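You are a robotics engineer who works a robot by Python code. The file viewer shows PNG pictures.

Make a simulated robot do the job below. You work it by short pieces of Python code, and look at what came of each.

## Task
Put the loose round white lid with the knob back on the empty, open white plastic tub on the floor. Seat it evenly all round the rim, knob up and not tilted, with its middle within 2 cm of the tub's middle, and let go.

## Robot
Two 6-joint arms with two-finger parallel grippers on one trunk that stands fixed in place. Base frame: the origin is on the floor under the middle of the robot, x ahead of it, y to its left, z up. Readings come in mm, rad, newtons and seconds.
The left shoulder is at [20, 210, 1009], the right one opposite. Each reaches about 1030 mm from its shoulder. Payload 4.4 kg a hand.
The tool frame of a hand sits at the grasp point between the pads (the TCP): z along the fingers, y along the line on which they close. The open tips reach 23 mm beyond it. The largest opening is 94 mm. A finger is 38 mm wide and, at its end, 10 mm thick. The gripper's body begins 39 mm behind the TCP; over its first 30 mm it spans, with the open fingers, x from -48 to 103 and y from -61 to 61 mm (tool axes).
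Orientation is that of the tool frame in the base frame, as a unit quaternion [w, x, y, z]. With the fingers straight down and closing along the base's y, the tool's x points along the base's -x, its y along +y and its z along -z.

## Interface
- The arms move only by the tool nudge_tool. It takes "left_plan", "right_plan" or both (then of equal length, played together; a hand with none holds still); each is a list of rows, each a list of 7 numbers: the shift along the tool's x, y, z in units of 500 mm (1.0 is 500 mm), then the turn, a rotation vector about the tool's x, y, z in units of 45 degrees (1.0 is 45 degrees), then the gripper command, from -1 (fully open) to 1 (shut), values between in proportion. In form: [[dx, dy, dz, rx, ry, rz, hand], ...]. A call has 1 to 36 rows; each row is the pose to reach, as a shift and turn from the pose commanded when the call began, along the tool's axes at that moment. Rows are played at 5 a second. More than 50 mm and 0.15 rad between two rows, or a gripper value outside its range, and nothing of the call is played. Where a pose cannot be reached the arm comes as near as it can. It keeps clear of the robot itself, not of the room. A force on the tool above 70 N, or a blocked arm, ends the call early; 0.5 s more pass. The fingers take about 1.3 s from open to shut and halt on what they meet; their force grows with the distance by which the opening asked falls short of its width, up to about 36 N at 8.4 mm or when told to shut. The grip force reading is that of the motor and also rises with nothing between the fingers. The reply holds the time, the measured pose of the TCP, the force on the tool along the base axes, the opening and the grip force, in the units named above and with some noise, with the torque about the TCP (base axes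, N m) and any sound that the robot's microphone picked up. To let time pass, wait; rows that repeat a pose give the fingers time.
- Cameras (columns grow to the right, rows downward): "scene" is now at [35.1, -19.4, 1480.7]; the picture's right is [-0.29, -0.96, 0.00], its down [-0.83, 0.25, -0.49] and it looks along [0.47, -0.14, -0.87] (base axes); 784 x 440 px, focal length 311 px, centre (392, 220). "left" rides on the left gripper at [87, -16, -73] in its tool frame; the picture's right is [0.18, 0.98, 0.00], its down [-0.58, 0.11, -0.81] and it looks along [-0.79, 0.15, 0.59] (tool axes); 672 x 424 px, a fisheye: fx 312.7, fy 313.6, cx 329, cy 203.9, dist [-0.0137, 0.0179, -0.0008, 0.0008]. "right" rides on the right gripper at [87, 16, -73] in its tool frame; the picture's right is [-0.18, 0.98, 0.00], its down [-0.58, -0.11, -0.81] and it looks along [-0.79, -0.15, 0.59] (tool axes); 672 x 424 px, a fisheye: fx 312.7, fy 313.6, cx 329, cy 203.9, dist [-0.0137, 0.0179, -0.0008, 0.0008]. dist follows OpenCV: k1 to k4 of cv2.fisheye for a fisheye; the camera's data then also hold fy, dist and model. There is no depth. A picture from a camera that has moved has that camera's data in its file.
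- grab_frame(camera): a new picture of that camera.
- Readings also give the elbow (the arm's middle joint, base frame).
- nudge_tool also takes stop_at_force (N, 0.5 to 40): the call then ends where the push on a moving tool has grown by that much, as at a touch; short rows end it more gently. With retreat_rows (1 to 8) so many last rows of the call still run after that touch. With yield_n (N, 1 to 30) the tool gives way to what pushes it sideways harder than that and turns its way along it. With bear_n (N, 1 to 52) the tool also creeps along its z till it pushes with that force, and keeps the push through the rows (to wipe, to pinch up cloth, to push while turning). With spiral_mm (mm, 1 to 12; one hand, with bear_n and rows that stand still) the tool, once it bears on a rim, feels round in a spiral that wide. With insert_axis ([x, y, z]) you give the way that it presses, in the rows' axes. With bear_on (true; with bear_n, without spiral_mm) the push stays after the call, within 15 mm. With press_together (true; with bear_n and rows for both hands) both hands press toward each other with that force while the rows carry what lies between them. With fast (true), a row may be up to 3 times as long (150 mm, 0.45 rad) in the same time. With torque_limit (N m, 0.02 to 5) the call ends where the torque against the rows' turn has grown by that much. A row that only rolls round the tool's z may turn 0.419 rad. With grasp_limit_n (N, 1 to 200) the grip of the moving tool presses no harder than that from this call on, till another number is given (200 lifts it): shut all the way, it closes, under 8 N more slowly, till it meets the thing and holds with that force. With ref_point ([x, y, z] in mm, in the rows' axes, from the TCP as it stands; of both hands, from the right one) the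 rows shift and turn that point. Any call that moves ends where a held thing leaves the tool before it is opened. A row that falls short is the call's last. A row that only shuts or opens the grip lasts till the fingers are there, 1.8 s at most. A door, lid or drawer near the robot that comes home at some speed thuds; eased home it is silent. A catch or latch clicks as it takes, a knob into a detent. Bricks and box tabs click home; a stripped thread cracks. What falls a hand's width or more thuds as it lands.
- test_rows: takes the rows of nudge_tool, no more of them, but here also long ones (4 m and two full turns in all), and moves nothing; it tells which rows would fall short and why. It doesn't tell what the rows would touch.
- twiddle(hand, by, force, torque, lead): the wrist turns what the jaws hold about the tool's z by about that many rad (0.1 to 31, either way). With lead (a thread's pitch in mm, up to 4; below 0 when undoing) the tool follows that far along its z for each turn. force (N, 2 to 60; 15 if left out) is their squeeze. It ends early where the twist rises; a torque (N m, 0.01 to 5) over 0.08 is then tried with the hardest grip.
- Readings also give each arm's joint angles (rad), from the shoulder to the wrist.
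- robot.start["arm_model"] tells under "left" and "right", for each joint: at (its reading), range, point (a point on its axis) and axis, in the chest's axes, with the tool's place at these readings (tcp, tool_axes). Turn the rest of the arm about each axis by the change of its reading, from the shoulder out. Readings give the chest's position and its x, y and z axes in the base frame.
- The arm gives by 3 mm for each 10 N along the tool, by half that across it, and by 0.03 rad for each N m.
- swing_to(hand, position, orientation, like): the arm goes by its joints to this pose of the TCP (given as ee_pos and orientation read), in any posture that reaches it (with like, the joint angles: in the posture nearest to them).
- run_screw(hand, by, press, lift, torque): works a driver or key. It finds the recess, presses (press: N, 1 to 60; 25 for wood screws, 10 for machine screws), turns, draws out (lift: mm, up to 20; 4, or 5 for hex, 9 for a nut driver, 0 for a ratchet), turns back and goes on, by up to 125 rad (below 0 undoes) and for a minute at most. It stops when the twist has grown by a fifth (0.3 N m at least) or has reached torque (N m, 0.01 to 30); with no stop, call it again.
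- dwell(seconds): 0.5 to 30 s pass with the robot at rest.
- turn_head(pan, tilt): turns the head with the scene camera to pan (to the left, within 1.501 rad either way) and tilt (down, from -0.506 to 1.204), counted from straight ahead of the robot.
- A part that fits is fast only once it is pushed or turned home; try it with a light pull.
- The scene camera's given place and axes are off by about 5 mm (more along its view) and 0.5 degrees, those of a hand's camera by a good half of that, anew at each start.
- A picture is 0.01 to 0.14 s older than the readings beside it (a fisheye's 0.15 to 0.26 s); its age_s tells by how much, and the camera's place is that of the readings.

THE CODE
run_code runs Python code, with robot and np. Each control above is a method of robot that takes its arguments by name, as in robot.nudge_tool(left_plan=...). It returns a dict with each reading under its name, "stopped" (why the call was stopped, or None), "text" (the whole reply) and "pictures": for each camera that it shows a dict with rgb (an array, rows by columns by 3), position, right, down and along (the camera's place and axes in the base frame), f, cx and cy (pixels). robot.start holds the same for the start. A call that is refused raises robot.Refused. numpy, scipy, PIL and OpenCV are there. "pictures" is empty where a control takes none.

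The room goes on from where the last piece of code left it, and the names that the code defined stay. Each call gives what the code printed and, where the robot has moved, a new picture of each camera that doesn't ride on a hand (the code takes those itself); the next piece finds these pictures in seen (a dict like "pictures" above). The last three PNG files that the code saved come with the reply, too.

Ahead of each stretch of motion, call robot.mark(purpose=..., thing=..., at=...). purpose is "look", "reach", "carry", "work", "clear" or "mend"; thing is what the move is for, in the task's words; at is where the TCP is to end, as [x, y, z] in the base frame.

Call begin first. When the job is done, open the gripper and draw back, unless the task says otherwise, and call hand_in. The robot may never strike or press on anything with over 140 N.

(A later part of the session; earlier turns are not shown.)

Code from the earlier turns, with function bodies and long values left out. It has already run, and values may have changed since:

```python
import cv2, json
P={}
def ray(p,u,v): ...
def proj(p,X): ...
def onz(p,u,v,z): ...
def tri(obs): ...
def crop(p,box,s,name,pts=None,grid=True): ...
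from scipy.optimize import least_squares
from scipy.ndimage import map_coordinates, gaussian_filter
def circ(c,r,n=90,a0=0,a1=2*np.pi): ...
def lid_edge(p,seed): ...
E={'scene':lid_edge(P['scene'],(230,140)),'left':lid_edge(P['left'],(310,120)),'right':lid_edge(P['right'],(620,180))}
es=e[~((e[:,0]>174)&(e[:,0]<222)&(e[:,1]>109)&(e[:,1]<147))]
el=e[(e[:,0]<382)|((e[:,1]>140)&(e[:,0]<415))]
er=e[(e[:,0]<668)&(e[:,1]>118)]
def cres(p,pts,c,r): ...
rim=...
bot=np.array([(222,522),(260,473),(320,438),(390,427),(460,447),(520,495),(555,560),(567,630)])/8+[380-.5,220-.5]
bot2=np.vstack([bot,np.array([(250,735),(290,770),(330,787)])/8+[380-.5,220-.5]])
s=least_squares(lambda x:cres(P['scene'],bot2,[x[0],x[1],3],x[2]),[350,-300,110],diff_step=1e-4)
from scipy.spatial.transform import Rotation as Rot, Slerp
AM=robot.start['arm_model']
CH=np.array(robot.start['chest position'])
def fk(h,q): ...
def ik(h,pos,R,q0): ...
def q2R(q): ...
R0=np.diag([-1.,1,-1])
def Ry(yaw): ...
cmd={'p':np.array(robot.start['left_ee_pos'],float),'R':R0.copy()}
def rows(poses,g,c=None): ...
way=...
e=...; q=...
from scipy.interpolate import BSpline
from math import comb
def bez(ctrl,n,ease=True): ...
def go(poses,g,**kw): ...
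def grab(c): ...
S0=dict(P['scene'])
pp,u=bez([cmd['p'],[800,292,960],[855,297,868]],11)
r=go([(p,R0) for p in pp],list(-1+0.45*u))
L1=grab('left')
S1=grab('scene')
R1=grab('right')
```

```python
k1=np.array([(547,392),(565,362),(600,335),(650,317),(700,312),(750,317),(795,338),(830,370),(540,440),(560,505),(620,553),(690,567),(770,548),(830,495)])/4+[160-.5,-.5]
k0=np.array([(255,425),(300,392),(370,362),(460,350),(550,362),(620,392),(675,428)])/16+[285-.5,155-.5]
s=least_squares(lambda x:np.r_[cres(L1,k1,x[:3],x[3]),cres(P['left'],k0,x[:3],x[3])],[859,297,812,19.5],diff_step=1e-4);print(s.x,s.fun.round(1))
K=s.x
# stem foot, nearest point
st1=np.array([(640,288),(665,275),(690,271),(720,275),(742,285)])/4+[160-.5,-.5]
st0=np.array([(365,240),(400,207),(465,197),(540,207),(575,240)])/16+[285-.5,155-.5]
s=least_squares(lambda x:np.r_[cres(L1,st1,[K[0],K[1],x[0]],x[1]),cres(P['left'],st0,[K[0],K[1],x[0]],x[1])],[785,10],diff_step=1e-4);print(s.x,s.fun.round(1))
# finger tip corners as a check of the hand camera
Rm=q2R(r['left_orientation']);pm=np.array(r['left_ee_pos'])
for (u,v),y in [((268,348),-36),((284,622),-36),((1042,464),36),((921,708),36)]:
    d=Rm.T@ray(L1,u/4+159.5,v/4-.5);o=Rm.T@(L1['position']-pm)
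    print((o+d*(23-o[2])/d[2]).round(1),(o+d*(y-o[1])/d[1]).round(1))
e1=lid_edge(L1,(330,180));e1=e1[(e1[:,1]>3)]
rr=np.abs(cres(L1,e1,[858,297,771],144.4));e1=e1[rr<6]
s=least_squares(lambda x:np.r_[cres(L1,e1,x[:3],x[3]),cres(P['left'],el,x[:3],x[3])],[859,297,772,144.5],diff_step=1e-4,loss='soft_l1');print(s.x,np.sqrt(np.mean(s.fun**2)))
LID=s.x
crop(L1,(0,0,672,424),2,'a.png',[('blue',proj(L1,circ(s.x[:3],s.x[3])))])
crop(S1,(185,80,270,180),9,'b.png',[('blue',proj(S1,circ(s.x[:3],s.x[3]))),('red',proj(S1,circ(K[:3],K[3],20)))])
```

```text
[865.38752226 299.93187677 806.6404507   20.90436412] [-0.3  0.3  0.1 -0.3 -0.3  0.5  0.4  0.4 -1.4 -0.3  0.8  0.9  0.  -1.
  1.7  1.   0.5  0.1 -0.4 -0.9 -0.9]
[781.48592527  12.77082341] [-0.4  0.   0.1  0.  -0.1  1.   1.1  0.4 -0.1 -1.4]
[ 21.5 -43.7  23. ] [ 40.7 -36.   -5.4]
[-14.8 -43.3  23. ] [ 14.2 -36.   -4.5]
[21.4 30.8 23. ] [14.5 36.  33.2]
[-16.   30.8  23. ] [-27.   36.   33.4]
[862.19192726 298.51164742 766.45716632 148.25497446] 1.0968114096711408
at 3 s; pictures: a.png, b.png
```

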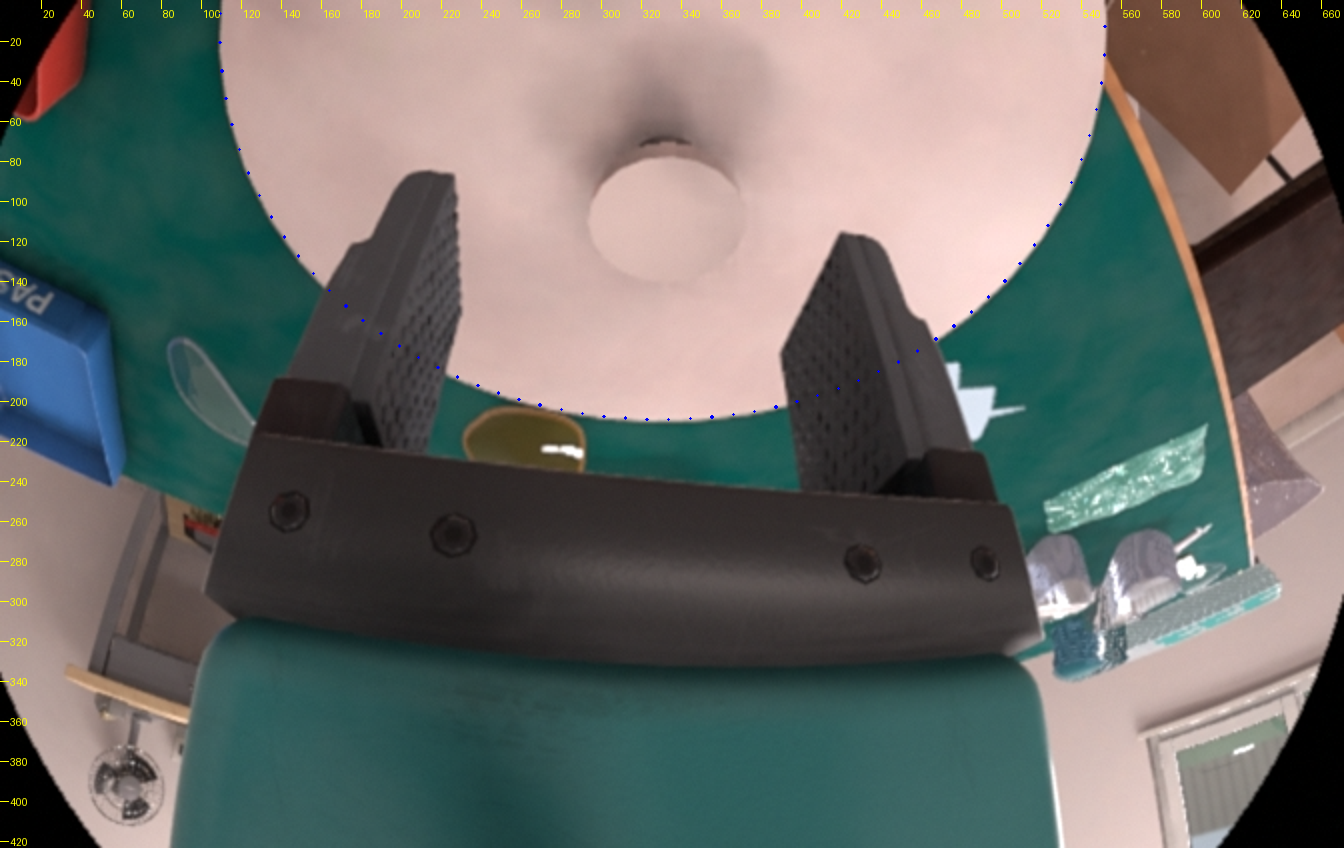

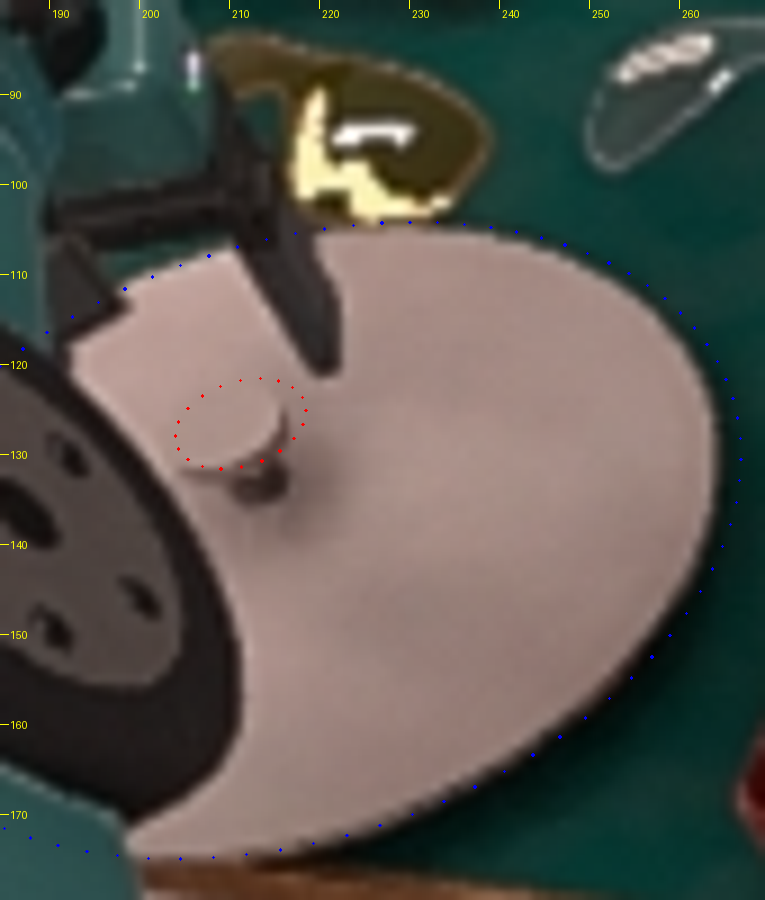

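```python
crop(S0,(400,85,480,140),13,'a.png',[('red',proj(S0,np.array(robot.start['right_ee_pos'])+np.array([[x,y,-23] for x in(-19,19) for y in (-57,-47,47,57)])))])
crop(P['left'],(160,70,480,210),4,'b.png')
crop(P['right'],(190,80,490,210),4,'c.png')
```

```text
at 3 s; pictures: a.png, b.png, c.png
```

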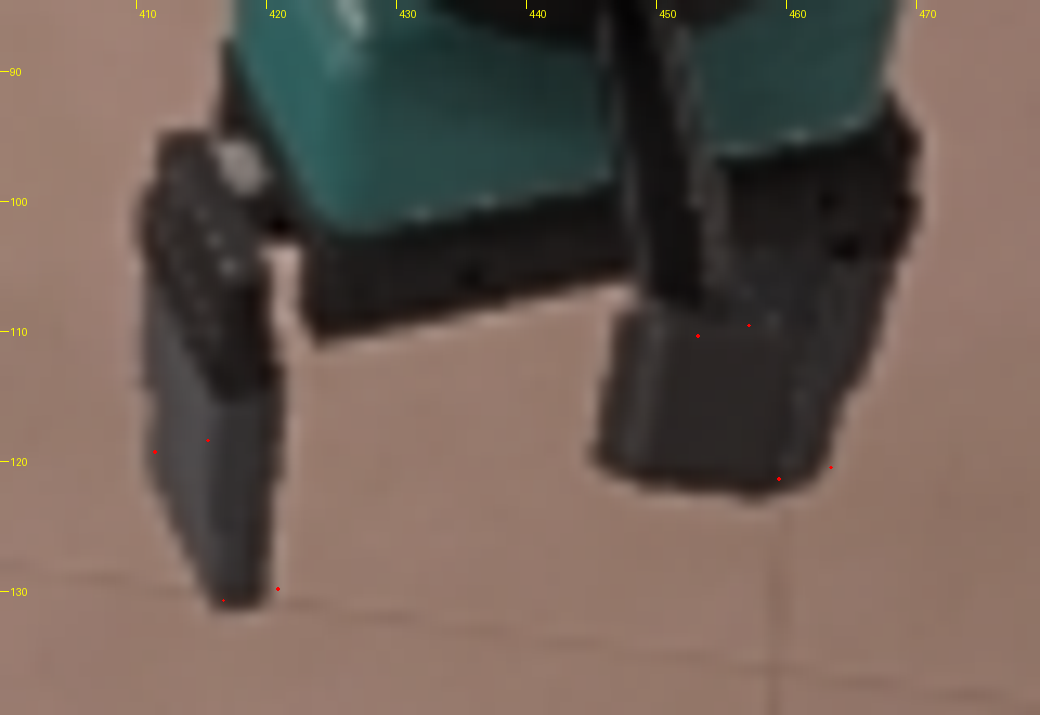

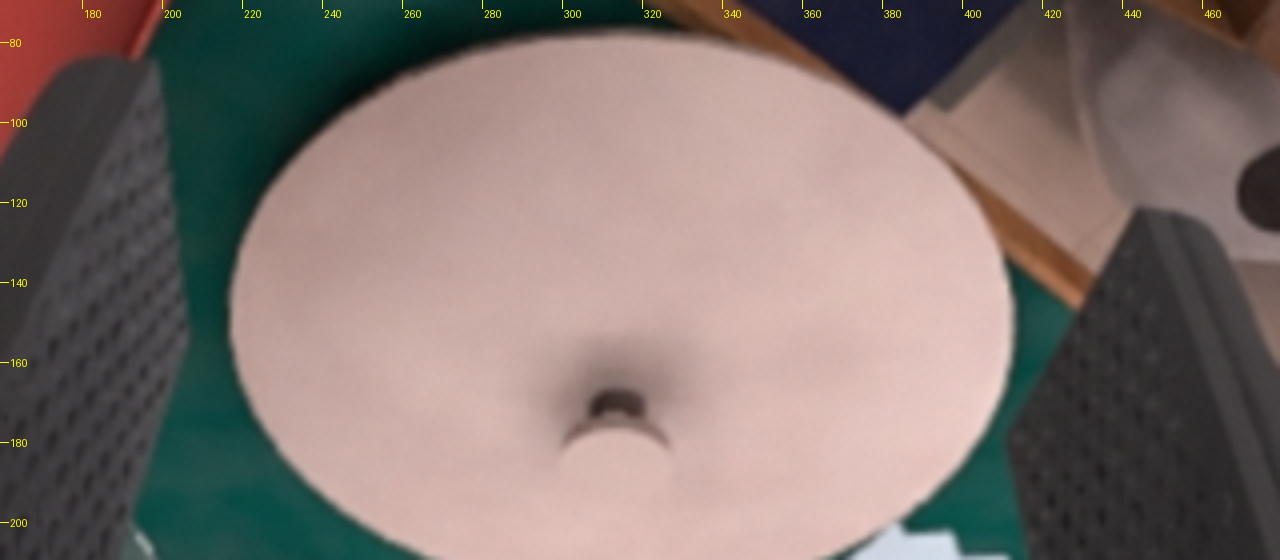

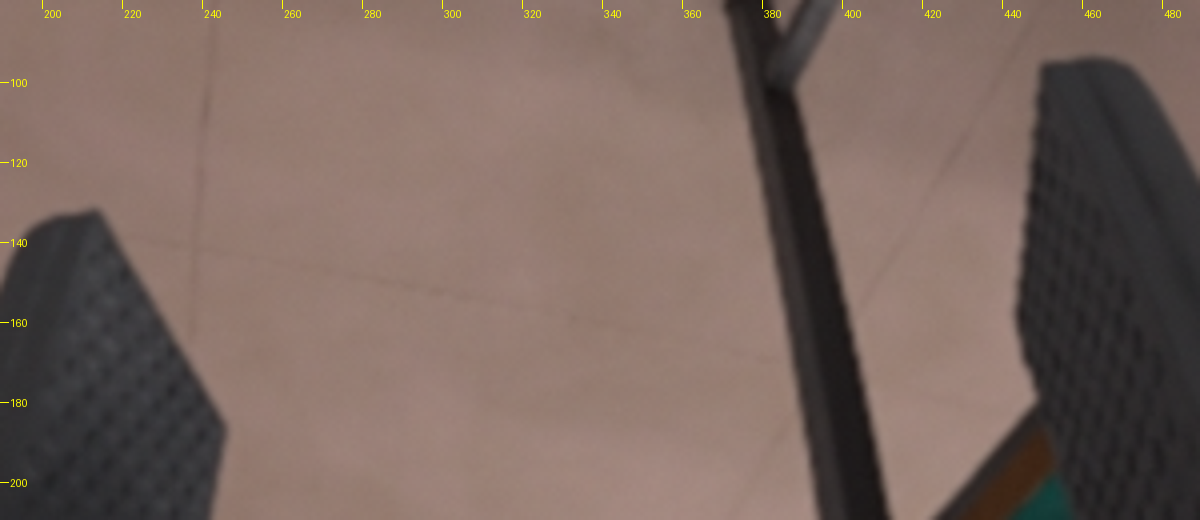

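```python
def adj(p,x):
    B=np.stack([p['right'],p['down'],p['along']],1);q=dict(p)
    q['position']=np.array(p['position'])+B@x[:3]
    B2=B@Rot.from_rotvec(np.radians(x[3:6])).as_matrix()
    q['right'],q['down'],q['along']=B2.T;return q
def subedge(p,c,rad,n=120,w=5,thr=18,sign=-1):
    g=gaussian_filter(p['rgb'][...,0].astype(float),0.5)
    q=proj(p,circ(c,rad,n));q2=proj(p,circ(c,rad+1,n));out=[]
    for i in range(n):
        t=q[(i+1)%n]-q[i-1];nn=np.array([t[1],-t[0]]);nn/=np.linalg.norm(nn)
        if nn@(q2[i]-q[i])<0:nn=-nn
        if not(w+1<q[i][0]<g.shape[1]-w-2 and w+1<q[i][1]<g.shape[0]-w-2):continue
        ss=np.arange(-w,w+.01,.1);xy=q[i]+ss[:,None]*nn
        v=map_coordinates(g,[xy[:,1],xy[:,0]],order=3);d=sign*np.gradient(v,ss);j=d.argmax()
        if d[j]>thr and 5<j<len(ss)-6 and v[0]>110:out.append(xy[j])
    return np.array(out)
eS=subedge(S0,[863.8,307.8,764.2],145.4,w=3);eL0=subedge(P['left'],[855.5,296.2,771.5],145,w=3);eL1=subedge(L1,LID[:3],LID[3],w=4);eR=subedge(P['right'],[863.8,307.8,764.2],145.4,w=3)
print(len(eS),len(eL0),len(eL1),len(eR))
st=robot.start
TL0=(np.array(st['left_ee_pos']),q2R(st['left_orientation']));TR0=(np.array(st['right_ee_pos']),q2R(st['right_orientation']));TL1=(pm,Rm)
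def tp(T,v): return T[0]+T[1]@np.array(v,float)
fL0=np.array([(156,62),(189,338),(1138,207),(1006,440)])/4+[159.5,69.5]
fL1=np.array([(268,348),(284,622),(1042,464),(921,708)])/4+[159.5,-.5]
fR0=np.array([(99,208),(228,430),(1041,63),(1016,322)])/4+[189.5,79.5]
fR1=np.array([(563,495),(485,578)])/7+[569.5,124.5]
def corners(T,w,hx,tz): return np.array([tp(T,[sx*hx,sy*w/2,tz]) for sy in(-1,1) for sx in (1,-1)])
kR=np.array([(497,474),(507,448),(530,422),(560,403),(593,402)])/7+[569.5,124.5]
def res(x,verbose=False):
    cs,cl,cr=x[0:6],x[6:12],x[12:18];c=x[18:21];rad=x[21];kz,kr,hx,tz,sz,sr=x[22:28]
    s0=adj(S0,cs);l0=adj(P['left'],cl);l1=adj(L1,cl);r0=adj(P['right'],cr)
    kc=[c[0],c[1],kz]
    parts={'eS':cres(s0,eS,c,rad)/2,'eL0':cres(l0,eL0,c,rad)/3,'eL1':cres(l1,eL1,c,rad)/3,'eR':cres(r0,eR,c,rad)/2,
     'k1':cres(l1,k1,kc,kr)/1.5,'k0':cres(l0,k0,kc,kr),'kR':cres(r0,kR,kc,kr),
     'st':np.r_[cres(l1,st1,[c[0],c[1],sz],sr),cres(l0,st0,[c[0],c[1],sz],sr)],
     'fL0':(proj(l0,corners(TL0,94,hx,tz))-fL0).ravel()/1.5,'fL1':(proj(l1,corners(TL1,72.1,hx,tz))-fL1).ravel()/1.5,
     'fR0':(proj(r0,corners(TR0,94,hx,tz))-fR0).ravel()/1.5,
     'fR1':(proj(r0,[tp(TL1,[hx,-38,tz]),tp(TL1,[-hx,-44,tz])])-fR1).ravel()/1.5,
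     'fS':(proj(s0,[tp(TR0,[hx,52,tz]),tp(TR0,[hx,-52,tz]),tp(TL0,[hx,-52,tz]),tp(TL1,[hx,-41,tz])])-np.array([[417.7,131.2],[460.3,122.2],[206.7,141.8],[220.4,121.2]])).ravel()/.7,
     'prior':np.r_[cs/[4,4,6,.4,.4,.4],cl/[3,3,4,.25,.25,.25],cr/[3,3,4,.25,.25,.25],(hx-18.5)/1,(tz-23)/.7]}
    if verbose:
        for k,v in parts.items():print(k,round(float(np.sqrt(np.mean(v**2))),2))
    return np.concatenate(list(parts.values()))
x0=np.r_[np.zeros(18),864,305,768,146,808,20.5,18.5,23,782,11]
def jac(f,x,h=0.02):
    f0=f(x);return np.stack([(f(x+h*np.eye(len(x))[i])-f0)/h for i in range(len(x))],1)
s=least_squares(res,x0,jac=lambda x:jac(res,x),loss='soft_l1',max_nfev=30);X=s.x
res(X,True);np.set_printoptions(suppress=True,linewidth=150)
sd=np.sqrt(np.diag(np.linalg.inv(s.jac.T@s.jac)))
print(X[:18].reshape(3,6).round(2));print(X[18:].round(1));print(sd.round(2))
```

```text
112 119 58 70
eS 0.2
eL0 0.14
eL1 0.08
eR 0.19
k1 0.41
k0 0.19
kR 0.59
st 0.16
fL0 1.11
fL1 0.95
fR0 0.39
fR1 0.51
fS 0.36
prior 0.82
[[ 1.22  0.13 -2.4   0.17  0.04 -0.03]
 [ 4.08  1.81  6.67 -0.21  0.46 -0.01]
 [-2.28 -0.28  0.94 -0.15 -0.16  0.37]]
[868.9 306.1 765.1 148.4 807.4  20.5  18.1  23.  781.1  11.4]
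[2.46 2.6  2.51 0.19 0.16 0.14 0.42 0.7  0.98 0.09 0.11 0.16 0.49 0.83 0.97 0.23 0.12 0.14 1.   0.5  1.24 0.5  1.38 0.3  0.33 0.67 2.62 1.32]
at 3 s; pictures: none, as the robot has not moved
```

```python
q=np.array(r['left_joint angles'])
way=[[868,305,840],[869,306,809],[868,306,830],[855,300,870]]
for p in way:
    q,e=ik('left',np.array(p,float),R0,q);print(p,q.round(2),round(e,1))
print(robot.test_rows(left_plan=rows([(p,R0) for p in way],-.55))['text'])
```

```text
[868, 305, 840] [ 0.02  1.44  0.    0.26 -0.35  1.44  0.02] 4.4
[869, 306, 809] [ 0.04  1.47  0.    0.26 -0.36  1.4   0.02] 5.6
[868, 306, 830] [ 0.03  1.45  0.    0.26 -0.35  1.42  0.02] 4.5
[855, 300, 870] [ 0.01  1.28  0.    0.53 -0.36  1.34  0.08] 0.0
left hand would fall short: row 1, 2, 3 (row 1: the arm is stretched; short by 10.0 mm and 0.0 rad; another posture of the arm reaches the last pose)
at 3 s; pictures: scene
```

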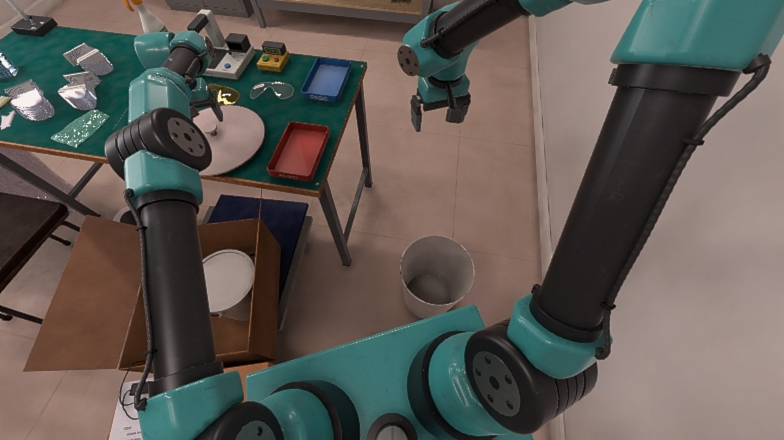

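```python
def RT(yaw,lean=6): return Rot.from_euler('z',yaw,degrees=True).as_matrix()@Rot.from_euler('y',-lean,degrees=True).as_matrix()@R0
q=np.array(r['left_joint angles'])
way=[([868,305,840],0),([869,306,809],0),([868,306,830],0),([855,300,870],0),([650,130,900],-15),([430,-60,870],-30),([390,-150,720],-40),([393,-280,520],-50),([393,-303,450],-50),([393,-303,380],-50)]
for p,y in way:
    q,e=ik('left',np.array(p,float),RT(y),q);print(p,q.round(2),round(e,1),fk('left',q)[2][3].round())
print(robot.test_rows(left_plan=rows([(p,RT(y)) for p,y in way],-.55))['text'])
```

```text
[868, 305, 840] [ 0.03  1.28  0.    0.63 -0.38  1.15  0.1 ] 0.0 [ 479.  254. 1096.]
[869, 306, 809] [ 0.04  1.32  0.    0.61 -0.38  1.12  0.09] 0.0 [ 483.  253. 1075.]
[868, 306, 830] [ 0.03  1.29  0.    0.63 -0.38  1.13  0.1 ] 0.0 [ 480.  255. 1090.]
[855, 300, 870] [ 0.01  1.18  0.    0.77 -0.39  1.11  0.13] 0.0 [ 468.  261. 1139.]
[650, 130, 900] [-0.25  0.76  0.    1.83 -0.6   0.62  0.47] 0.0 [ 362.  235. 1329.]
[430, -60, 870] [-0.64  0.76  0.    2.35 -1.12  0.33  1.22] 0.0 [ 300.  119. 1374.]
[390, -150, 720] [-0.61  1.14  0.    2.24 -2.02  0.31  1.95] 0.0 [ 381.   26. 1246.]
[393, -280, 520] [-0.71  1.64  0.    1.71 -1.87  0.26  1.72] 0.0 [ 371. -100. 1045.]
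[393, -303, 450] [-0.73  1.8   0.    1.51 -1.71  0.25  1.58] 0.0 [ 352. -120.  973.]
[393, -303, 380] [-0.71  1.96  0.    1.32 -1.61  0.25  1.45] 0.0 [ 337. -119.  901.]
every row is in reach
at 3 s; pictures: scene
```

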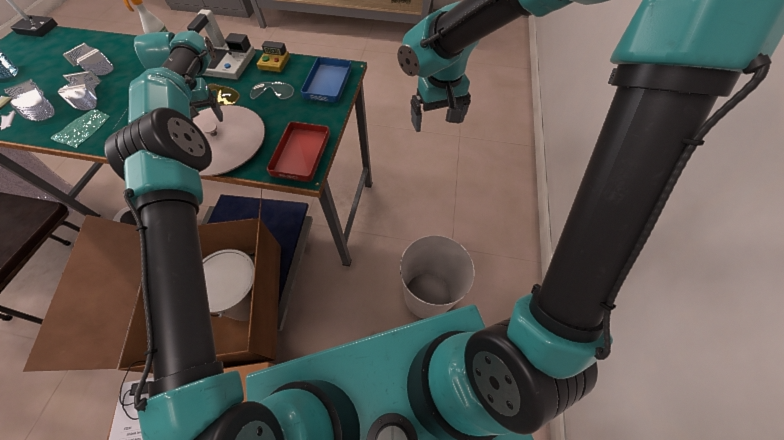

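```python
robot.mark(purpose='reach',thing='knob of the white lid',at=[869,306,811])
pp,u=bez([cmd['p'],[869,306,852],[869,306,811]],6)
r=go([(p,RT(0,6*min(1,ui*1.3))) for p,ui in zip(pp,u)],list(-.55+.2*u))
L2=grab('left');R2=grab('right');S2=grab('scene')
cs,cl,cr=X[0:6],X[6:12],X[12:18]
l=adj(L2,cl)
crop(L2,(160,40,500,300),4,'a.png',[('red',proj(l,circ([X[18],X[19],X[22]],X[23],40))),('blue',proj(l,circ(X[18:21],X[21]))),('green',proj(l,circ([X[18],X[19],X[26]],X[27],30)))])
crop(R2,(590,135,672,245),9,'b.png')
```

```text
time_s: 4.5
left_ee_pos: [868.8, 305.0, 810.4]
left_orientation: [0.054, -0.001, 0.999, 0.001]
left_ft_force: [0.0, 0.2, -0.1]
left_torque: [-0.03, 0.03, -0.02]
left_width: 63.8
left_grasp_force: 0.1
left_joint angles: [0.038, 1.309, 0.0, 0.627, -0.386, 1.11, 0.099]
left_elbow: [480.9, 255.2, 1077.9]
left joints allow a turn about the tool's z of: [2.967, -2.793]
at 4 s; pictures: scene, a.png, b.png
```

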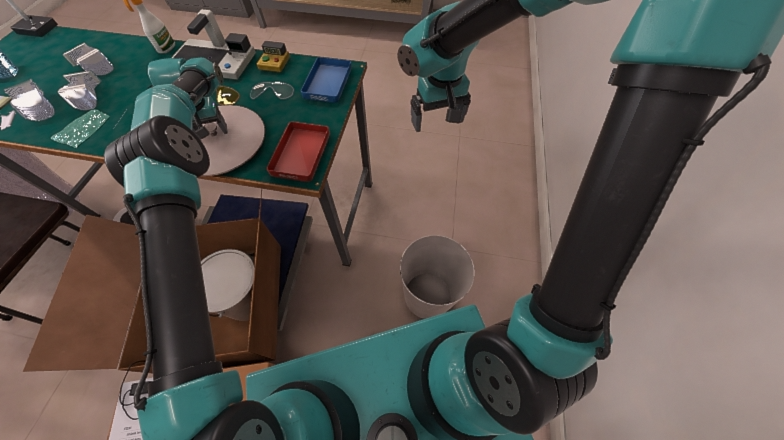

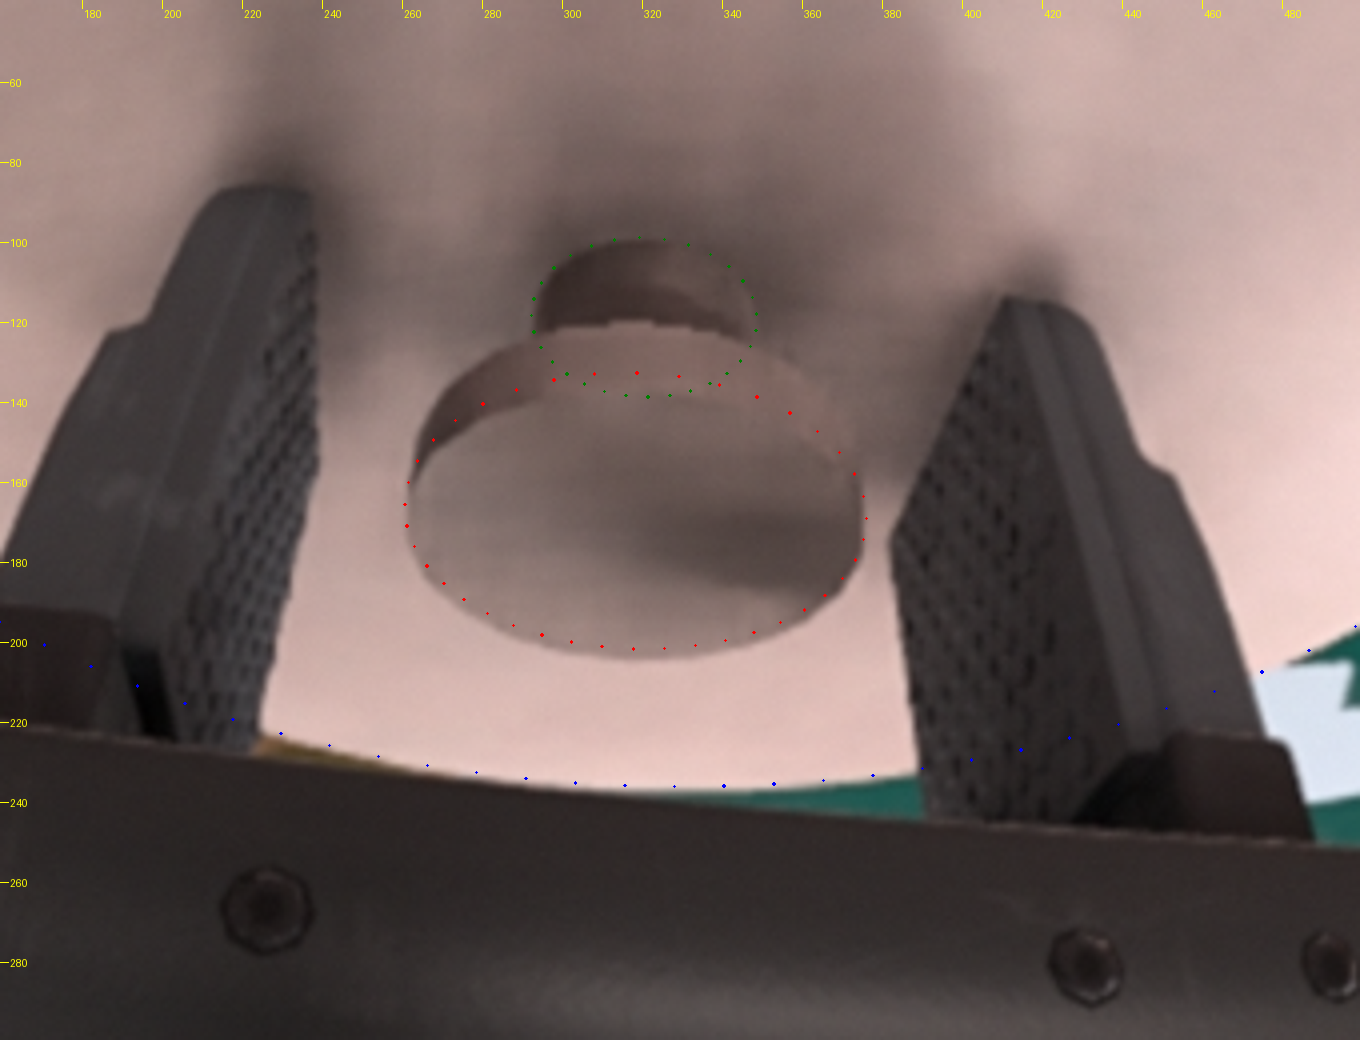

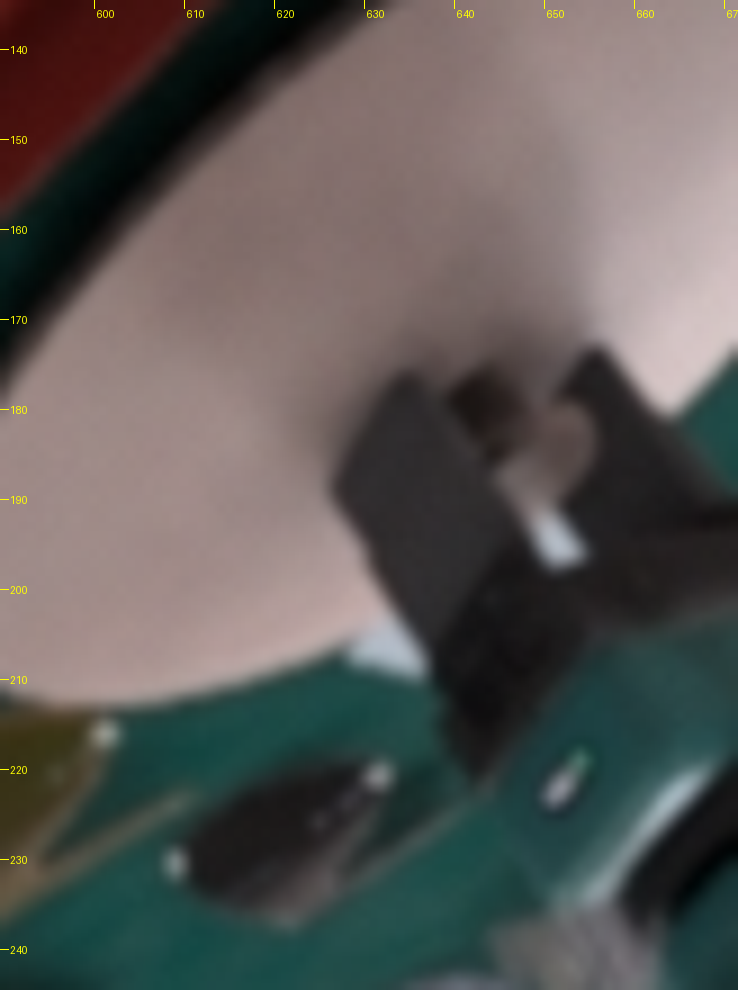

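```python
robot.mark(purpose='reach',thing='knob of the white lid',at=[869,306,811])
r=go([(cmd['p'],cmd['R'])],1.0)
L3=grab('left');TL3=(np.array(r['left_ee_pos']),q2R(r['left_orientation']))
l=adj(L3,cl)
crop(L3,(0,0,672,424),2,'a.png',[('red',proj(l,circ([X[18],X[19],X[22]],X[23],40))),('blue',proj(l,circ(X[18:21],X[21])))])
s0=adj(S0,cs)
for z in [300,320,340,360,380]:
    s=least_squares(lambda x:cres(s0,rim,[x[0],x[1],z],x[2]),[350,-300,140],diff_step=1e-4);print(z,s.x.round(1))
Sb=dict(S0);Sb['rgb']=np.clip((S0['rgb'].astype(float)-30)*2,0,255).astype(np.uint8)
crop(Sb,(385,225,490,330),10,'b.png')
```

```text
time_s: 5.2
left_ee_pos: [868.7, 305.0, 810.0]
left_orientation: [0.054, 0.0, 0.999, 0.001]
left_ft_force: [-0.6, -0.3, -0.9]
left_mean force: [-0.24, 0.07, -0.09]
left_torque: [0.07, -0.06, 0.0]
left_width: 39.1
left_grasp_force: 36.0
left_joint angles: [0.038, 1.309, 0.0, 0.628, -0.386, 1.108, 0.099]
left_elbow: [480.9, 255.2, 1077.9]
left joints allow a turn about the tool's z of: [2.967, -2.793]
300 [ 416.6 -322.6  148.4]
320 [ 410.2 -317.5  145.9]
340 [ 403.7 -312.4  143.4]
360 [ 397.2 -307.3  140.9]
380 [ 390.7 -302.2  138.4]
at 5 s; pictures: scene, a.png, b.png
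```

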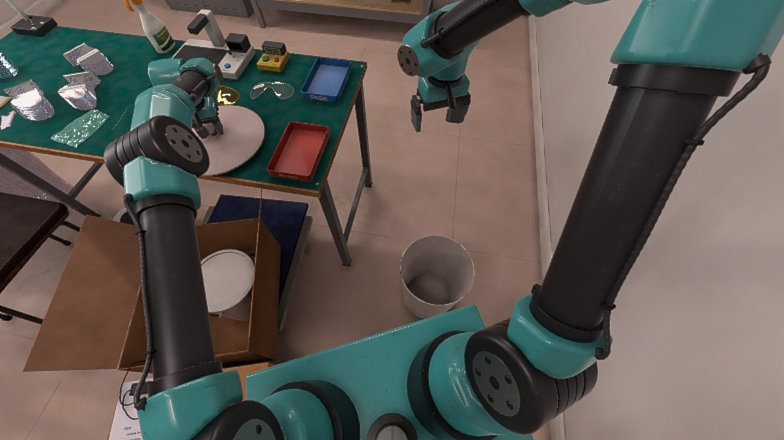

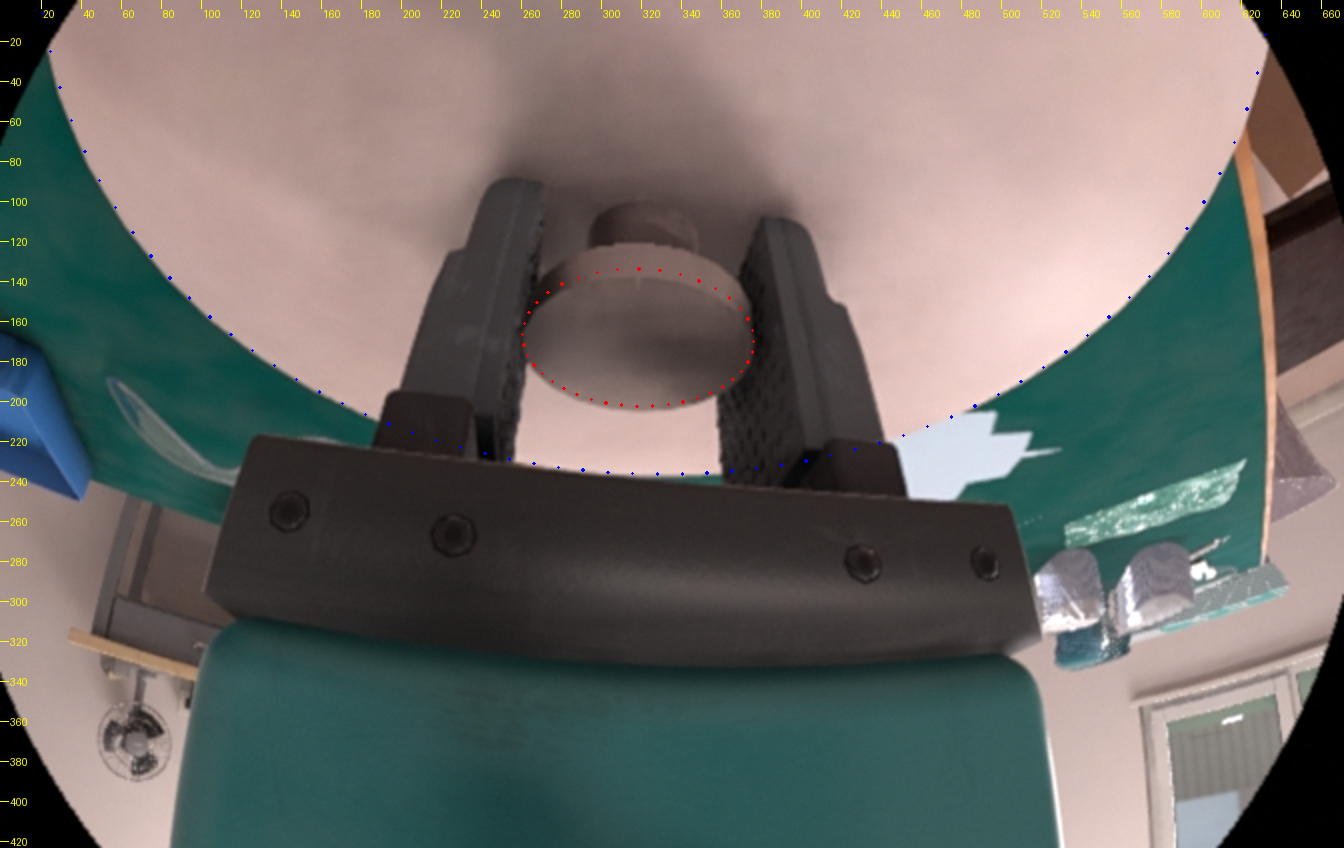

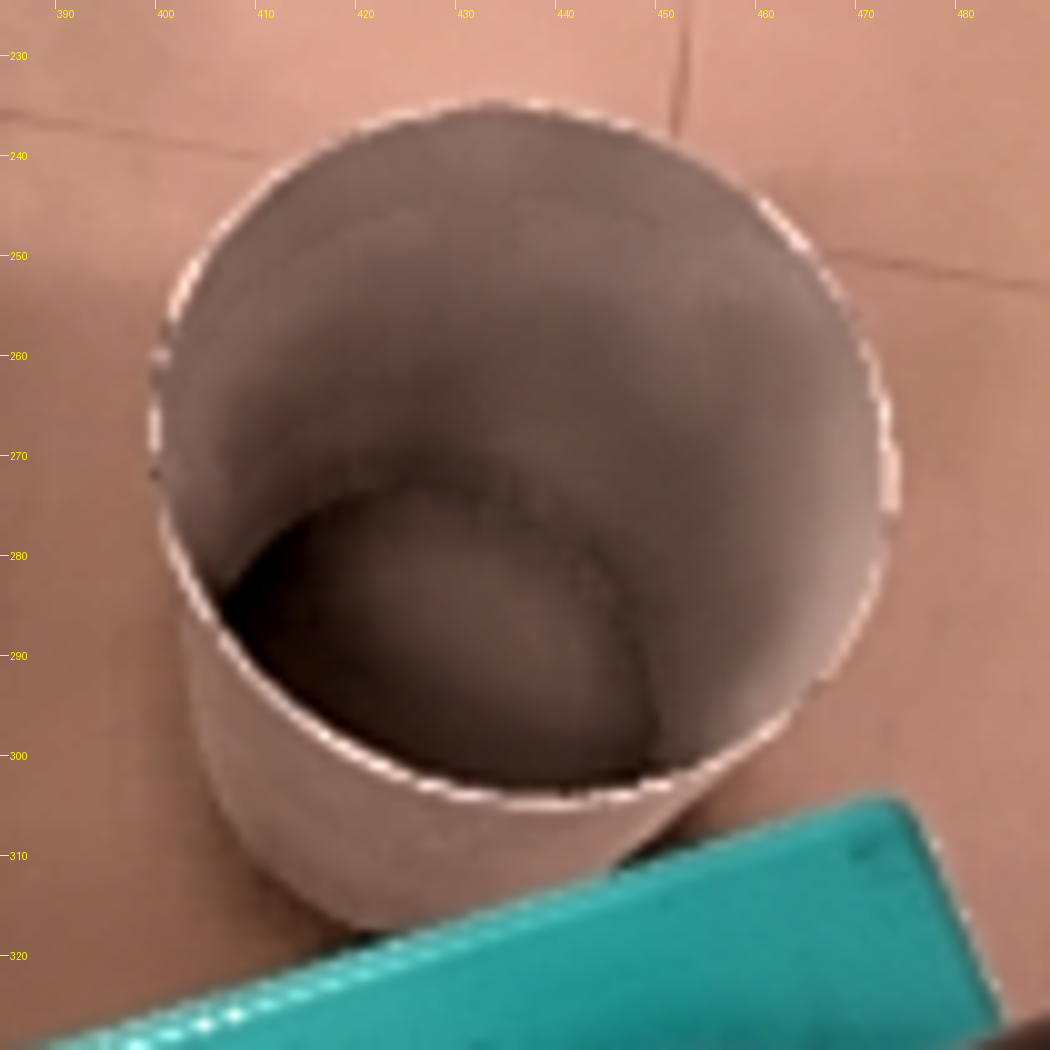

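```python
r0=adj(P['right'],cr);l0=adj(P['left'],cl)
print('bolt',tri([(s0,317,183.5),(r0,585,50)]))
print('tray corner',tri([(s0,267,169.5),(r0,638.5,105),(l0,218,37)]))
inner=np.array([(226,603),(262,550),(300,517),(350,494),(420,483),(490,495),(555,530),(610,590),(645,660),(659,730)])/10+[384.5,224.5]
outer=np.array([(250,872),(285,905),(320,924),(355,934)])/10+[384.5,224.5]
s=least_squares(lambda x:np.r_[cres(s0,inner,[x[0],x[1],4],x[2]),cres(s0,outer,[x[0],x[1],0],x[2]+3),cres(s0,rim,[x[0],x[1],x[3]],x[4])],[395,-305,110,360,140],diff_step=1e-4);print(s.x.round(1),s.fun.round(1))
TUB=s.x
def spl(ctrl,n):
    ctrl=np.array(ctrl,float);m=len(ctrl);kn=np.r_[[0]*3,np.linspace(0,1,m-2),[1]*3]
    B=BSpline(kn,ctrl,3)(np.linspace(0,1,1000));s=np.r_[0,np.cumsum(np.linalg.norm(np.diff(B,axis=0),axis=1))]
    t=(np.arange(n)+.5)/n;v=np.sin(np.pi/2*np.clip(np.minimum(t,1-t)/.28,0,1))**1.5;u=np.cumsum(v)/v.sum()
    return np.stack([np.interp(u*s[-1],s,B[:,j]) for j in range(3)],1),u
goal=[TUB[0],TUB[1],470]
pp,u=spl([cmd['p'],[869,306,895],[740,205,912],[470,-25,905],[395,-130,830],[395,-200,680],[goal[0],goal[1],590],goal],35)
yaws=-50*np.clip((u-.05)/.9,0,1)
carry=[(p,RT(y)) for p,y in zip(pp,yaws)]
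table=np.array([[572,34],[1120,-243],[1600,690],[1050,964]],np.float32)
rb=np.array([[x,y,z] for x in np.linspace(436,587,6) for y in(-340,-218) for z in np.linspace(969,1200,8)])
q=np.array(r['left_joint angles'])
for p,R in carry:
    q,e=ik('left',p,R,q);J=fk('left',q)[2]
    seg=np.vstack([np.linspace(J[1],J[3],15),np.linspace(J[3],J[5],15),np.linspace(J[5],p,8)])
    print(p.round(),q.round(2),round(e,1),'lid-table',round(-cv2.pointPolygonTest(table,(float(p[0]),float(p[1])),True)-149),'arm-right',round(np.linalg.norm(seg[:,None]-rb[None],axis=2).min()))
print(np.linalg.norm(np.diff(pp,axis=0),axis=1).max())
print(robot.test_rows(left_plan=rows(carry,1))['text'])
```

```text
bolt (array([613.11997497,  34.19770973, 750.6629233 ]), [array([-0., -0.]), array([-0. , -0.1])])
tray corner (array([683.06084919, 165.62395731, 772.27611324]), [array([-0.8,  1.2]), array([-0.1, -1.8]), array([-3.4,  4.6])])
[ 394.7 -305.3  111.4  367.7  139.9] [-0.6 -0.3  0.   0.2  0.4  0.4  0.2 -0.3 -0.3 -0.   0.4  0.4  0.1 -0.4  0.1 -0.3 -0.5 -0.   0.3 -0.1  0.2  0.  -0.2 -0.   0.  -0.   0.1  0.  -0.1
 -0.2 -0.1  0.2  0.4]
[869. 306. 812.] [ 0.04  1.31  0.    0.61 -0.38  1.12  0.09] 0.0 lid-table -289 arm-right 465
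[869. 306. 817.] [ 0.04  1.31  0.    0.61 -0.38  1.13  0.1 ] 0.0 lid-table -289 arm-right 465
[868. 305. 827.] [ 0.03  1.29  0.    0.63 -0.38  1.13  0.1 ] 0.0 lid-table -288 arm-right 466
[865. 303. 843.] [ 0.02  1.26  0.    0.67 -0.38  1.13  0.11] 0.0 lid-table -287 arm-right 468
[857. 296. 863.] [ 0.01  1.19  0.    0.76 -0.39  1.1   0.14] 0.0 lid-table -282 arm-right 470
[840. 283. 881.] [-0.02  1.11  0.    0.91 -0.4   1.05  0.16] 0.0 lid-table -273 arm-right 474
[815. 264. 894.] [-0.04  1.03  0.    1.08 -0.42  0.98  0.2 ] 0.0 lid-table -261 arm-right 477
[787. 240. 901.] [-0.08  0.95  0.    1.25 -0.45  0.9   0.24] 0.0 lid-table -246 arm-right 470
[755. 215. 905.] [-0.11  0.89  0.    1.41 -0.48  0.83  0.29] 0.0 lid-table -229 arm-right 450
[723. 188. 907.] [-0.15  0.84  0.    1.55 -0.51  0.76  0.35] 0.0 lid-table -212 arm-right 424
[690. 161. 908.] [-0.2   0.79  0.    1.68 -0.55  0.7   0.41] 0.0 lid-table -196 arm-right 392
[658. 134. 908.] [-0.24  0.76  0.    1.79 -0.58  0.65  0.47] 0.0 lid-table -180 arm-right 359
[626. 107. 907.] [-0.29  0.73  0.    1.9  -0.63  0.6   0.54] 0.0 lid-table -164 arm-right 328
[594.  79. 906.] [-0.35  0.72  0.    1.99 -0.67  0.55  0.62] 0.0 lid-table -148 arm-right 299
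[562.  51. 903.] [-0.4   0.71  0.    2.07 -0.72  0.51  0.7 ] 0.0 lid-table -133 arm-right 272
[531.  23. 899.] [-0.47  0.7   0.    2.14 -0.78  0.47  0.8 ] 0.0 lid-table -107 arm-right 244
[501.  -5. 893.] [-0.53  0.71  0.    2.21 -0.84  0.43  0.9 ] 0.0 lid-table -68 arm-right 216
[472. -35. 884.] [-0.59  0.73  0.    2.26 -0.92  0.39  1.02] 0.0 lid-table -28 arm-right 187
[446. -64. 870.] [-0.64  0.77  0.    2.29 -1.03  0.35  1.15] 0.0 lid-table 11 arm-right 159
[424. -94. 850.] [-0.68  0.83  0.    2.31 -1.19  0.31  1.33] 0.0 lid-table 47 arm-right 133
[ 409. -121.  822.] [-0.7   0.9   0.    2.31 -1.39  0.29  1.52] 0.0 lid-table 76 arm-right 113
[ 400. -145.  788.] [-0.7   0.99  0.    2.28 -1.59  0.28  1.69] 0.0 lid-table 99 arm-right 98
[ 396. -167.  752.] [-0.69  1.08  0.    2.23 -1.73  0.28  1.8 ] 0.0 lid-table 118 arm-right 92
[ 395. -190.  717.] [-0.7   1.17  0.    2.16 -1.81  0.28  1.84] 0.0 lid-table 136 arm-right 90
[ 395. -214.  683.] [-0.71  1.26  0.    2.08 -1.83  0.27  1.84] 0.0 lid-table 156 arm-right 85
[ 395. -241.  651.] [-0.74  1.35  0.    1.99 -1.79  0.26  1.79] 0.0 lid-table 178 arm-right 80
[ 395. -266.  618.] [-0.76  1.43  0.    1.89 -1.74  0.25  1.73] 0.0 lid-table 199 arm-right 78
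[ 395. -284.  585.] [-0.77  1.51  0.    1.8  -1.7   0.25  1.66] 0.0 lid-table 215 arm-right 82
[ 395. -295.  553.] [-0.77  1.58  0.    1.73 -1.68  0.24  1.61] 0.0 lid-table 225 arm-right 86
[ 395. -301.  525.] [-0.77  1.65  0.    1.66 -1.67  0.24  1.58] 0.0 lid-table 230 arm-right 93
[ 395. -304.  502.] [-0.76  1.69  0.    1.61 -1.67  0.24  1.57] 0.0 lid-table 233 arm-right 99
[ 395. -305.  486.] [-0.75  1.73  0.    1.58 -1.68  0.24  1.57] 0.0 lid-table 234 arm-right 104
[ 395. -305.  476.] [-0.75  1.75  0.    1.56 -1.68  0.24  1.56] 0.0 lid-table 234 arm-right 108
[ 395. -305.  471.] [-0.75  1.76  0.    1.54 -1.68  0.24  1.56] 0.0 lid-table 234 arm-right 110
[ 395. -305.  470.] [-0.75  1.76  0.    1.54 -1.68  0.24  1.56] 0.0 lid-table 234 arm-right 110
42.11534982958955
every row is in reach
at 5 s; pictures: scene
```

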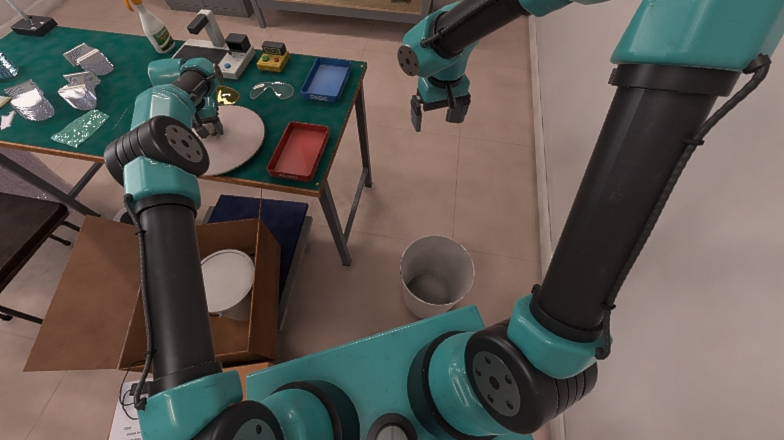

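```python
def links(q):
    m=AM['left'];R=np.eye(3);t=np.zeros(3);J=[];A=[]
    for i in range(7):
        p=np.array(m['point'][i]);a=np.array(m['axis'][i]);J.append(R@p+t+CH);A.append(R@a)
        if np.linalg.norm(a)>0:
            Ri=Rot.from_rotvec(a/np.linalg.norm(a)*(q[i]-m['at'][i])).as_matrix();t=t+R@(p-Ri@p);R=R@Ri
    w=J[4]+A[4]*((J[5]-J[4])@A[4]);b=J[4]+A[4]*((J[3]-J[4])@A[4])
    return np.vstack([np.linspace(J[1],J[3],15),np.linspace(J[3]-50*A[3],J[3]+50*A[3],4),np.linspace(b,w,20),np.linspace(w,J[5],4),np.linspace(J[5],fk('left',q)[0],8)])
rb=np.array([[x,y,z] for x in np.linspace(505,587,4) for y in(-340,-215) for z in np.linspace(969,1200,12)]+[[432,y,z] for y in(-235,-260,-290) for z in np.linspace(1035,1100,5)]+[[x,-180,z] for x in (465,500,540) for z in (1130,1167,1205)])
def check(carry):
    q=np.array(r['left_joint angles'])
    for p,R in carry:
        q,e=ik('left',p,R,q);seg=links(q)
        print(p.round(),q.round(2),round(e,1),'lid-table',round(-cv2.pointPolygonTest(table,(float(p[0]),float(p[1])),True)-149),'arm-right',round(np.linalg.norm(seg[:,None]-rb[None],axis=2).min()))
goal=[395,-305.5,475]
pp,u=spl([cmd['p'],[869,306,890],[740,210,900],[470,10,885],[375,-75,830],[372,-120,690],[385,-220,570],[goal[0],goal[1],530],goal],36)
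yaws=-50*np.clip((u-.05)/.9,0,1)
carry=[(p,RT(y)) for p,y in zip(pp,yaws)]
check(carry+[(np.array([395,-305.5,415.]),RT(-50))])
print(np.linalg.norm(np.diff(pp,axis=0),axis=1).max())
print(robot.test_rows(left_plan=rows(carry,1))['text'])
print('box flap',tri([(s0,280,246),(l0,300,40)]),tri([(s0,259,218),(l0,330,23)]))
for z in(450,550,650):print(onz(s0,280,246,z).round(),onz(s0,275,360,z).round())
```

```text
[869. 306. 812.] [ 0.04  1.31  0.    0.61 -0.38  1.12  0.09] 0.0 lid-table -289 arm-right 389
[869. 306. 816.] [ 0.04  1.31  0.    0.61 -0.38  1.13  0.1 ] 0.0 lid-table -289 arm-right 388
[868. 305. 826.] [ 0.03  1.29  0.    0.63 -0.38  1.13  0.1 ] 0.0 lid-table -288 arm-right 388
[865. 303. 841.] [ 0.02  1.26  0.    0.67 -0.38  1.13  0.11] 0.0 lid-table -287 arm-right 389
[857. 297. 859.] [ 0.01  1.2   0.    0.76 -0.39  1.1   0.14] 0.0 lid-table -282 arm-right 392
[840. 285. 875.] [-0.01  1.12  0.    0.91 -0.4   1.04  0.17] 0.0 lid-table -273 arm-right 396
[817. 267. 886.] [-0.04  1.04  0.    1.08 -0.42  0.97  0.2 ] 0.0 lid-table -260 arm-right 399
[788. 246. 892.] [-0.07  0.96  0.    1.25 -0.45  0.89  0.25] 0.0 lid-table -244 arm-right 403
[757. 223. 895.] [-0.1   0.9   0.    1.41 -0.48  0.82  0.29] 0.0 lid-table -227 arm-right 381
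[725. 199. 895.] [-0.13  0.85  0.    1.55 -0.52  0.75  0.35] 0.0 lid-table -210 arm-right 351
[692. 175. 895.] [-0.17  0.81  0.    1.68 -0.56  0.68  0.41] 0.0 lid-table -192 arm-right 320
[660. 151. 894.] [-0.21  0.77  0.    1.8  -0.61  0.62  0.48] 0.0 lid-table -174 arm-right 293
[627. 126. 892.] [-0.25  0.74  0.    1.91 -0.66  0.57  0.56] 0.0 lid-table -156 arm-right 271
[595. 102. 890.] [-0.3   0.72  0.    2.01 -0.73  0.52  0.64] 0.0 lid-table -138 arm-right 255
[562.  78. 887.] [-0.35  0.71  0.    2.11 -0.8   0.47  0.74] 0.0 lid-table -121 arm-right 241
[530.  53. 883.] [-0.4   0.7   0.    2.2  -0.89  0.43  0.86] 0.0 lid-table -103 arm-right 230
[498.  29. 878.] [-0.45  0.7   0.    2.27 -1.    0.38  1.  ] 0.0 lid-table -75 arm-right 225
[467.   4. 871.] [-0.5   0.71  0.    2.34 -1.14  0.35  1.17] 0.0 lid-table -40 arm-right 209
[437. -21. 860.] [-0.54  0.74  0.    2.4  -1.32  0.32  1.37] 0.0 lid-table -3 arm-right 197
[410. -46. 842.] [-0.56  0.78  0.    2.44 -1.55  0.3   1.6 ] 0.0 lid-table 31 arm-right 195
[390. -69. 816.] [-0.57  0.86  0.    2.44 -1.8   0.3   1.83] 0.0 lid-table 60 arm-right 190
[379. -87. 781.] [-0.56  0.95  0.    2.41 -2.    0.32  2.  ] 0.0 lid-table 79 arm-right 189
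[ 375. -104.  745.] [-0.55  1.05  0.    2.37 -2.14  0.35  2.1 ] 0.0 lid-table 92 arm-right 196
[ 374. -121.  708.] [-0.55  1.14  0.    2.3  -2.22  0.36  2.15] 0.0 lid-table 102 arm-right 193
[ 376. -141.  673.] [-0.56  1.23  0.    2.23 -2.25  0.37  2.15] 0.0 lid-table 114 arm-right 174
[ 378. -165.  640.] [-0.57  1.32  0.    2.14 -2.25  0.36  2.13] 0.0 lid-table 129 arm-right 153
[ 381. -192.  610.] [-0.6   1.4   0.    2.05 -2.21  0.34  2.08] 0.0 lid-table 146 arm-right 132
[ 385. -220.  584.] [-0.64  1.47  0.    1.95 -2.13  0.31  2.  ] 0.0 lid-table 167 arm-right 113
[ 388. -248.  562.] [-0.68  1.53  0.    1.86 -2.02  0.29  1.89] 0.0 lid-table 188 arm-right 102
[ 391. -273.  543.] [-0.72  1.59  0.    1.77 -1.89  0.26  1.77] 0.0 lid-table 207 arm-right 104
[ 393. -291.  523.] [-0.74  1.64  0.    1.69 -1.77  0.25  1.66] 0.0 lid-table 222 arm-right 102
[ 394. -301.  505.] [-0.75  1.69  0.    1.63 -1.7   0.24  1.6 ] 0.0 lid-table 230 arm-right 100
[ 395. -304.  490.] [-0.76  1.72  0.    1.59 -1.68  0.24  1.57] 0.0 lid-table 233 arm-right 100
[ 395. -305.  480.] [-0.75  1.74  0.    1.56 -1.67  0.24  1.56] 0.0 lid-table 234 arm-right 102
[ 395. -305.  476.] [-0.75  1.75  0.    1.55 -1.67  0.24  1.56] 0.0 lid-table 234 arm-right 104
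[ 395. -306.  475.] [-0.75  1.75  0.    1.55 -1.67  0.24  1.56] 0.0 lid-table 234 arm-right 104
[ 395. -306.  415.] [-0.72  1.88  0.    1.41 -1.64  0.25  1.5 ] 0.0 lid-table 234 arm-right 140
40.57283856958966
every row is in reach
box flap (array([865.68916993, 285.05423128, 152.98353597]), [array([  2.4, -17.3]), array([ 14. , -23.1])]) (array([787.66463369, 315.23968675, 397.13559936]), [array([-0.3,  0.3]), array([-0.7,  0.3])])
[610. 234. 450.] [230. 292. 450.]
[554. 209. 550.] [211. 262. 550.]
[498. 185. 650.] [192. 231. 650.]
at 5 s; pictures: scene
```

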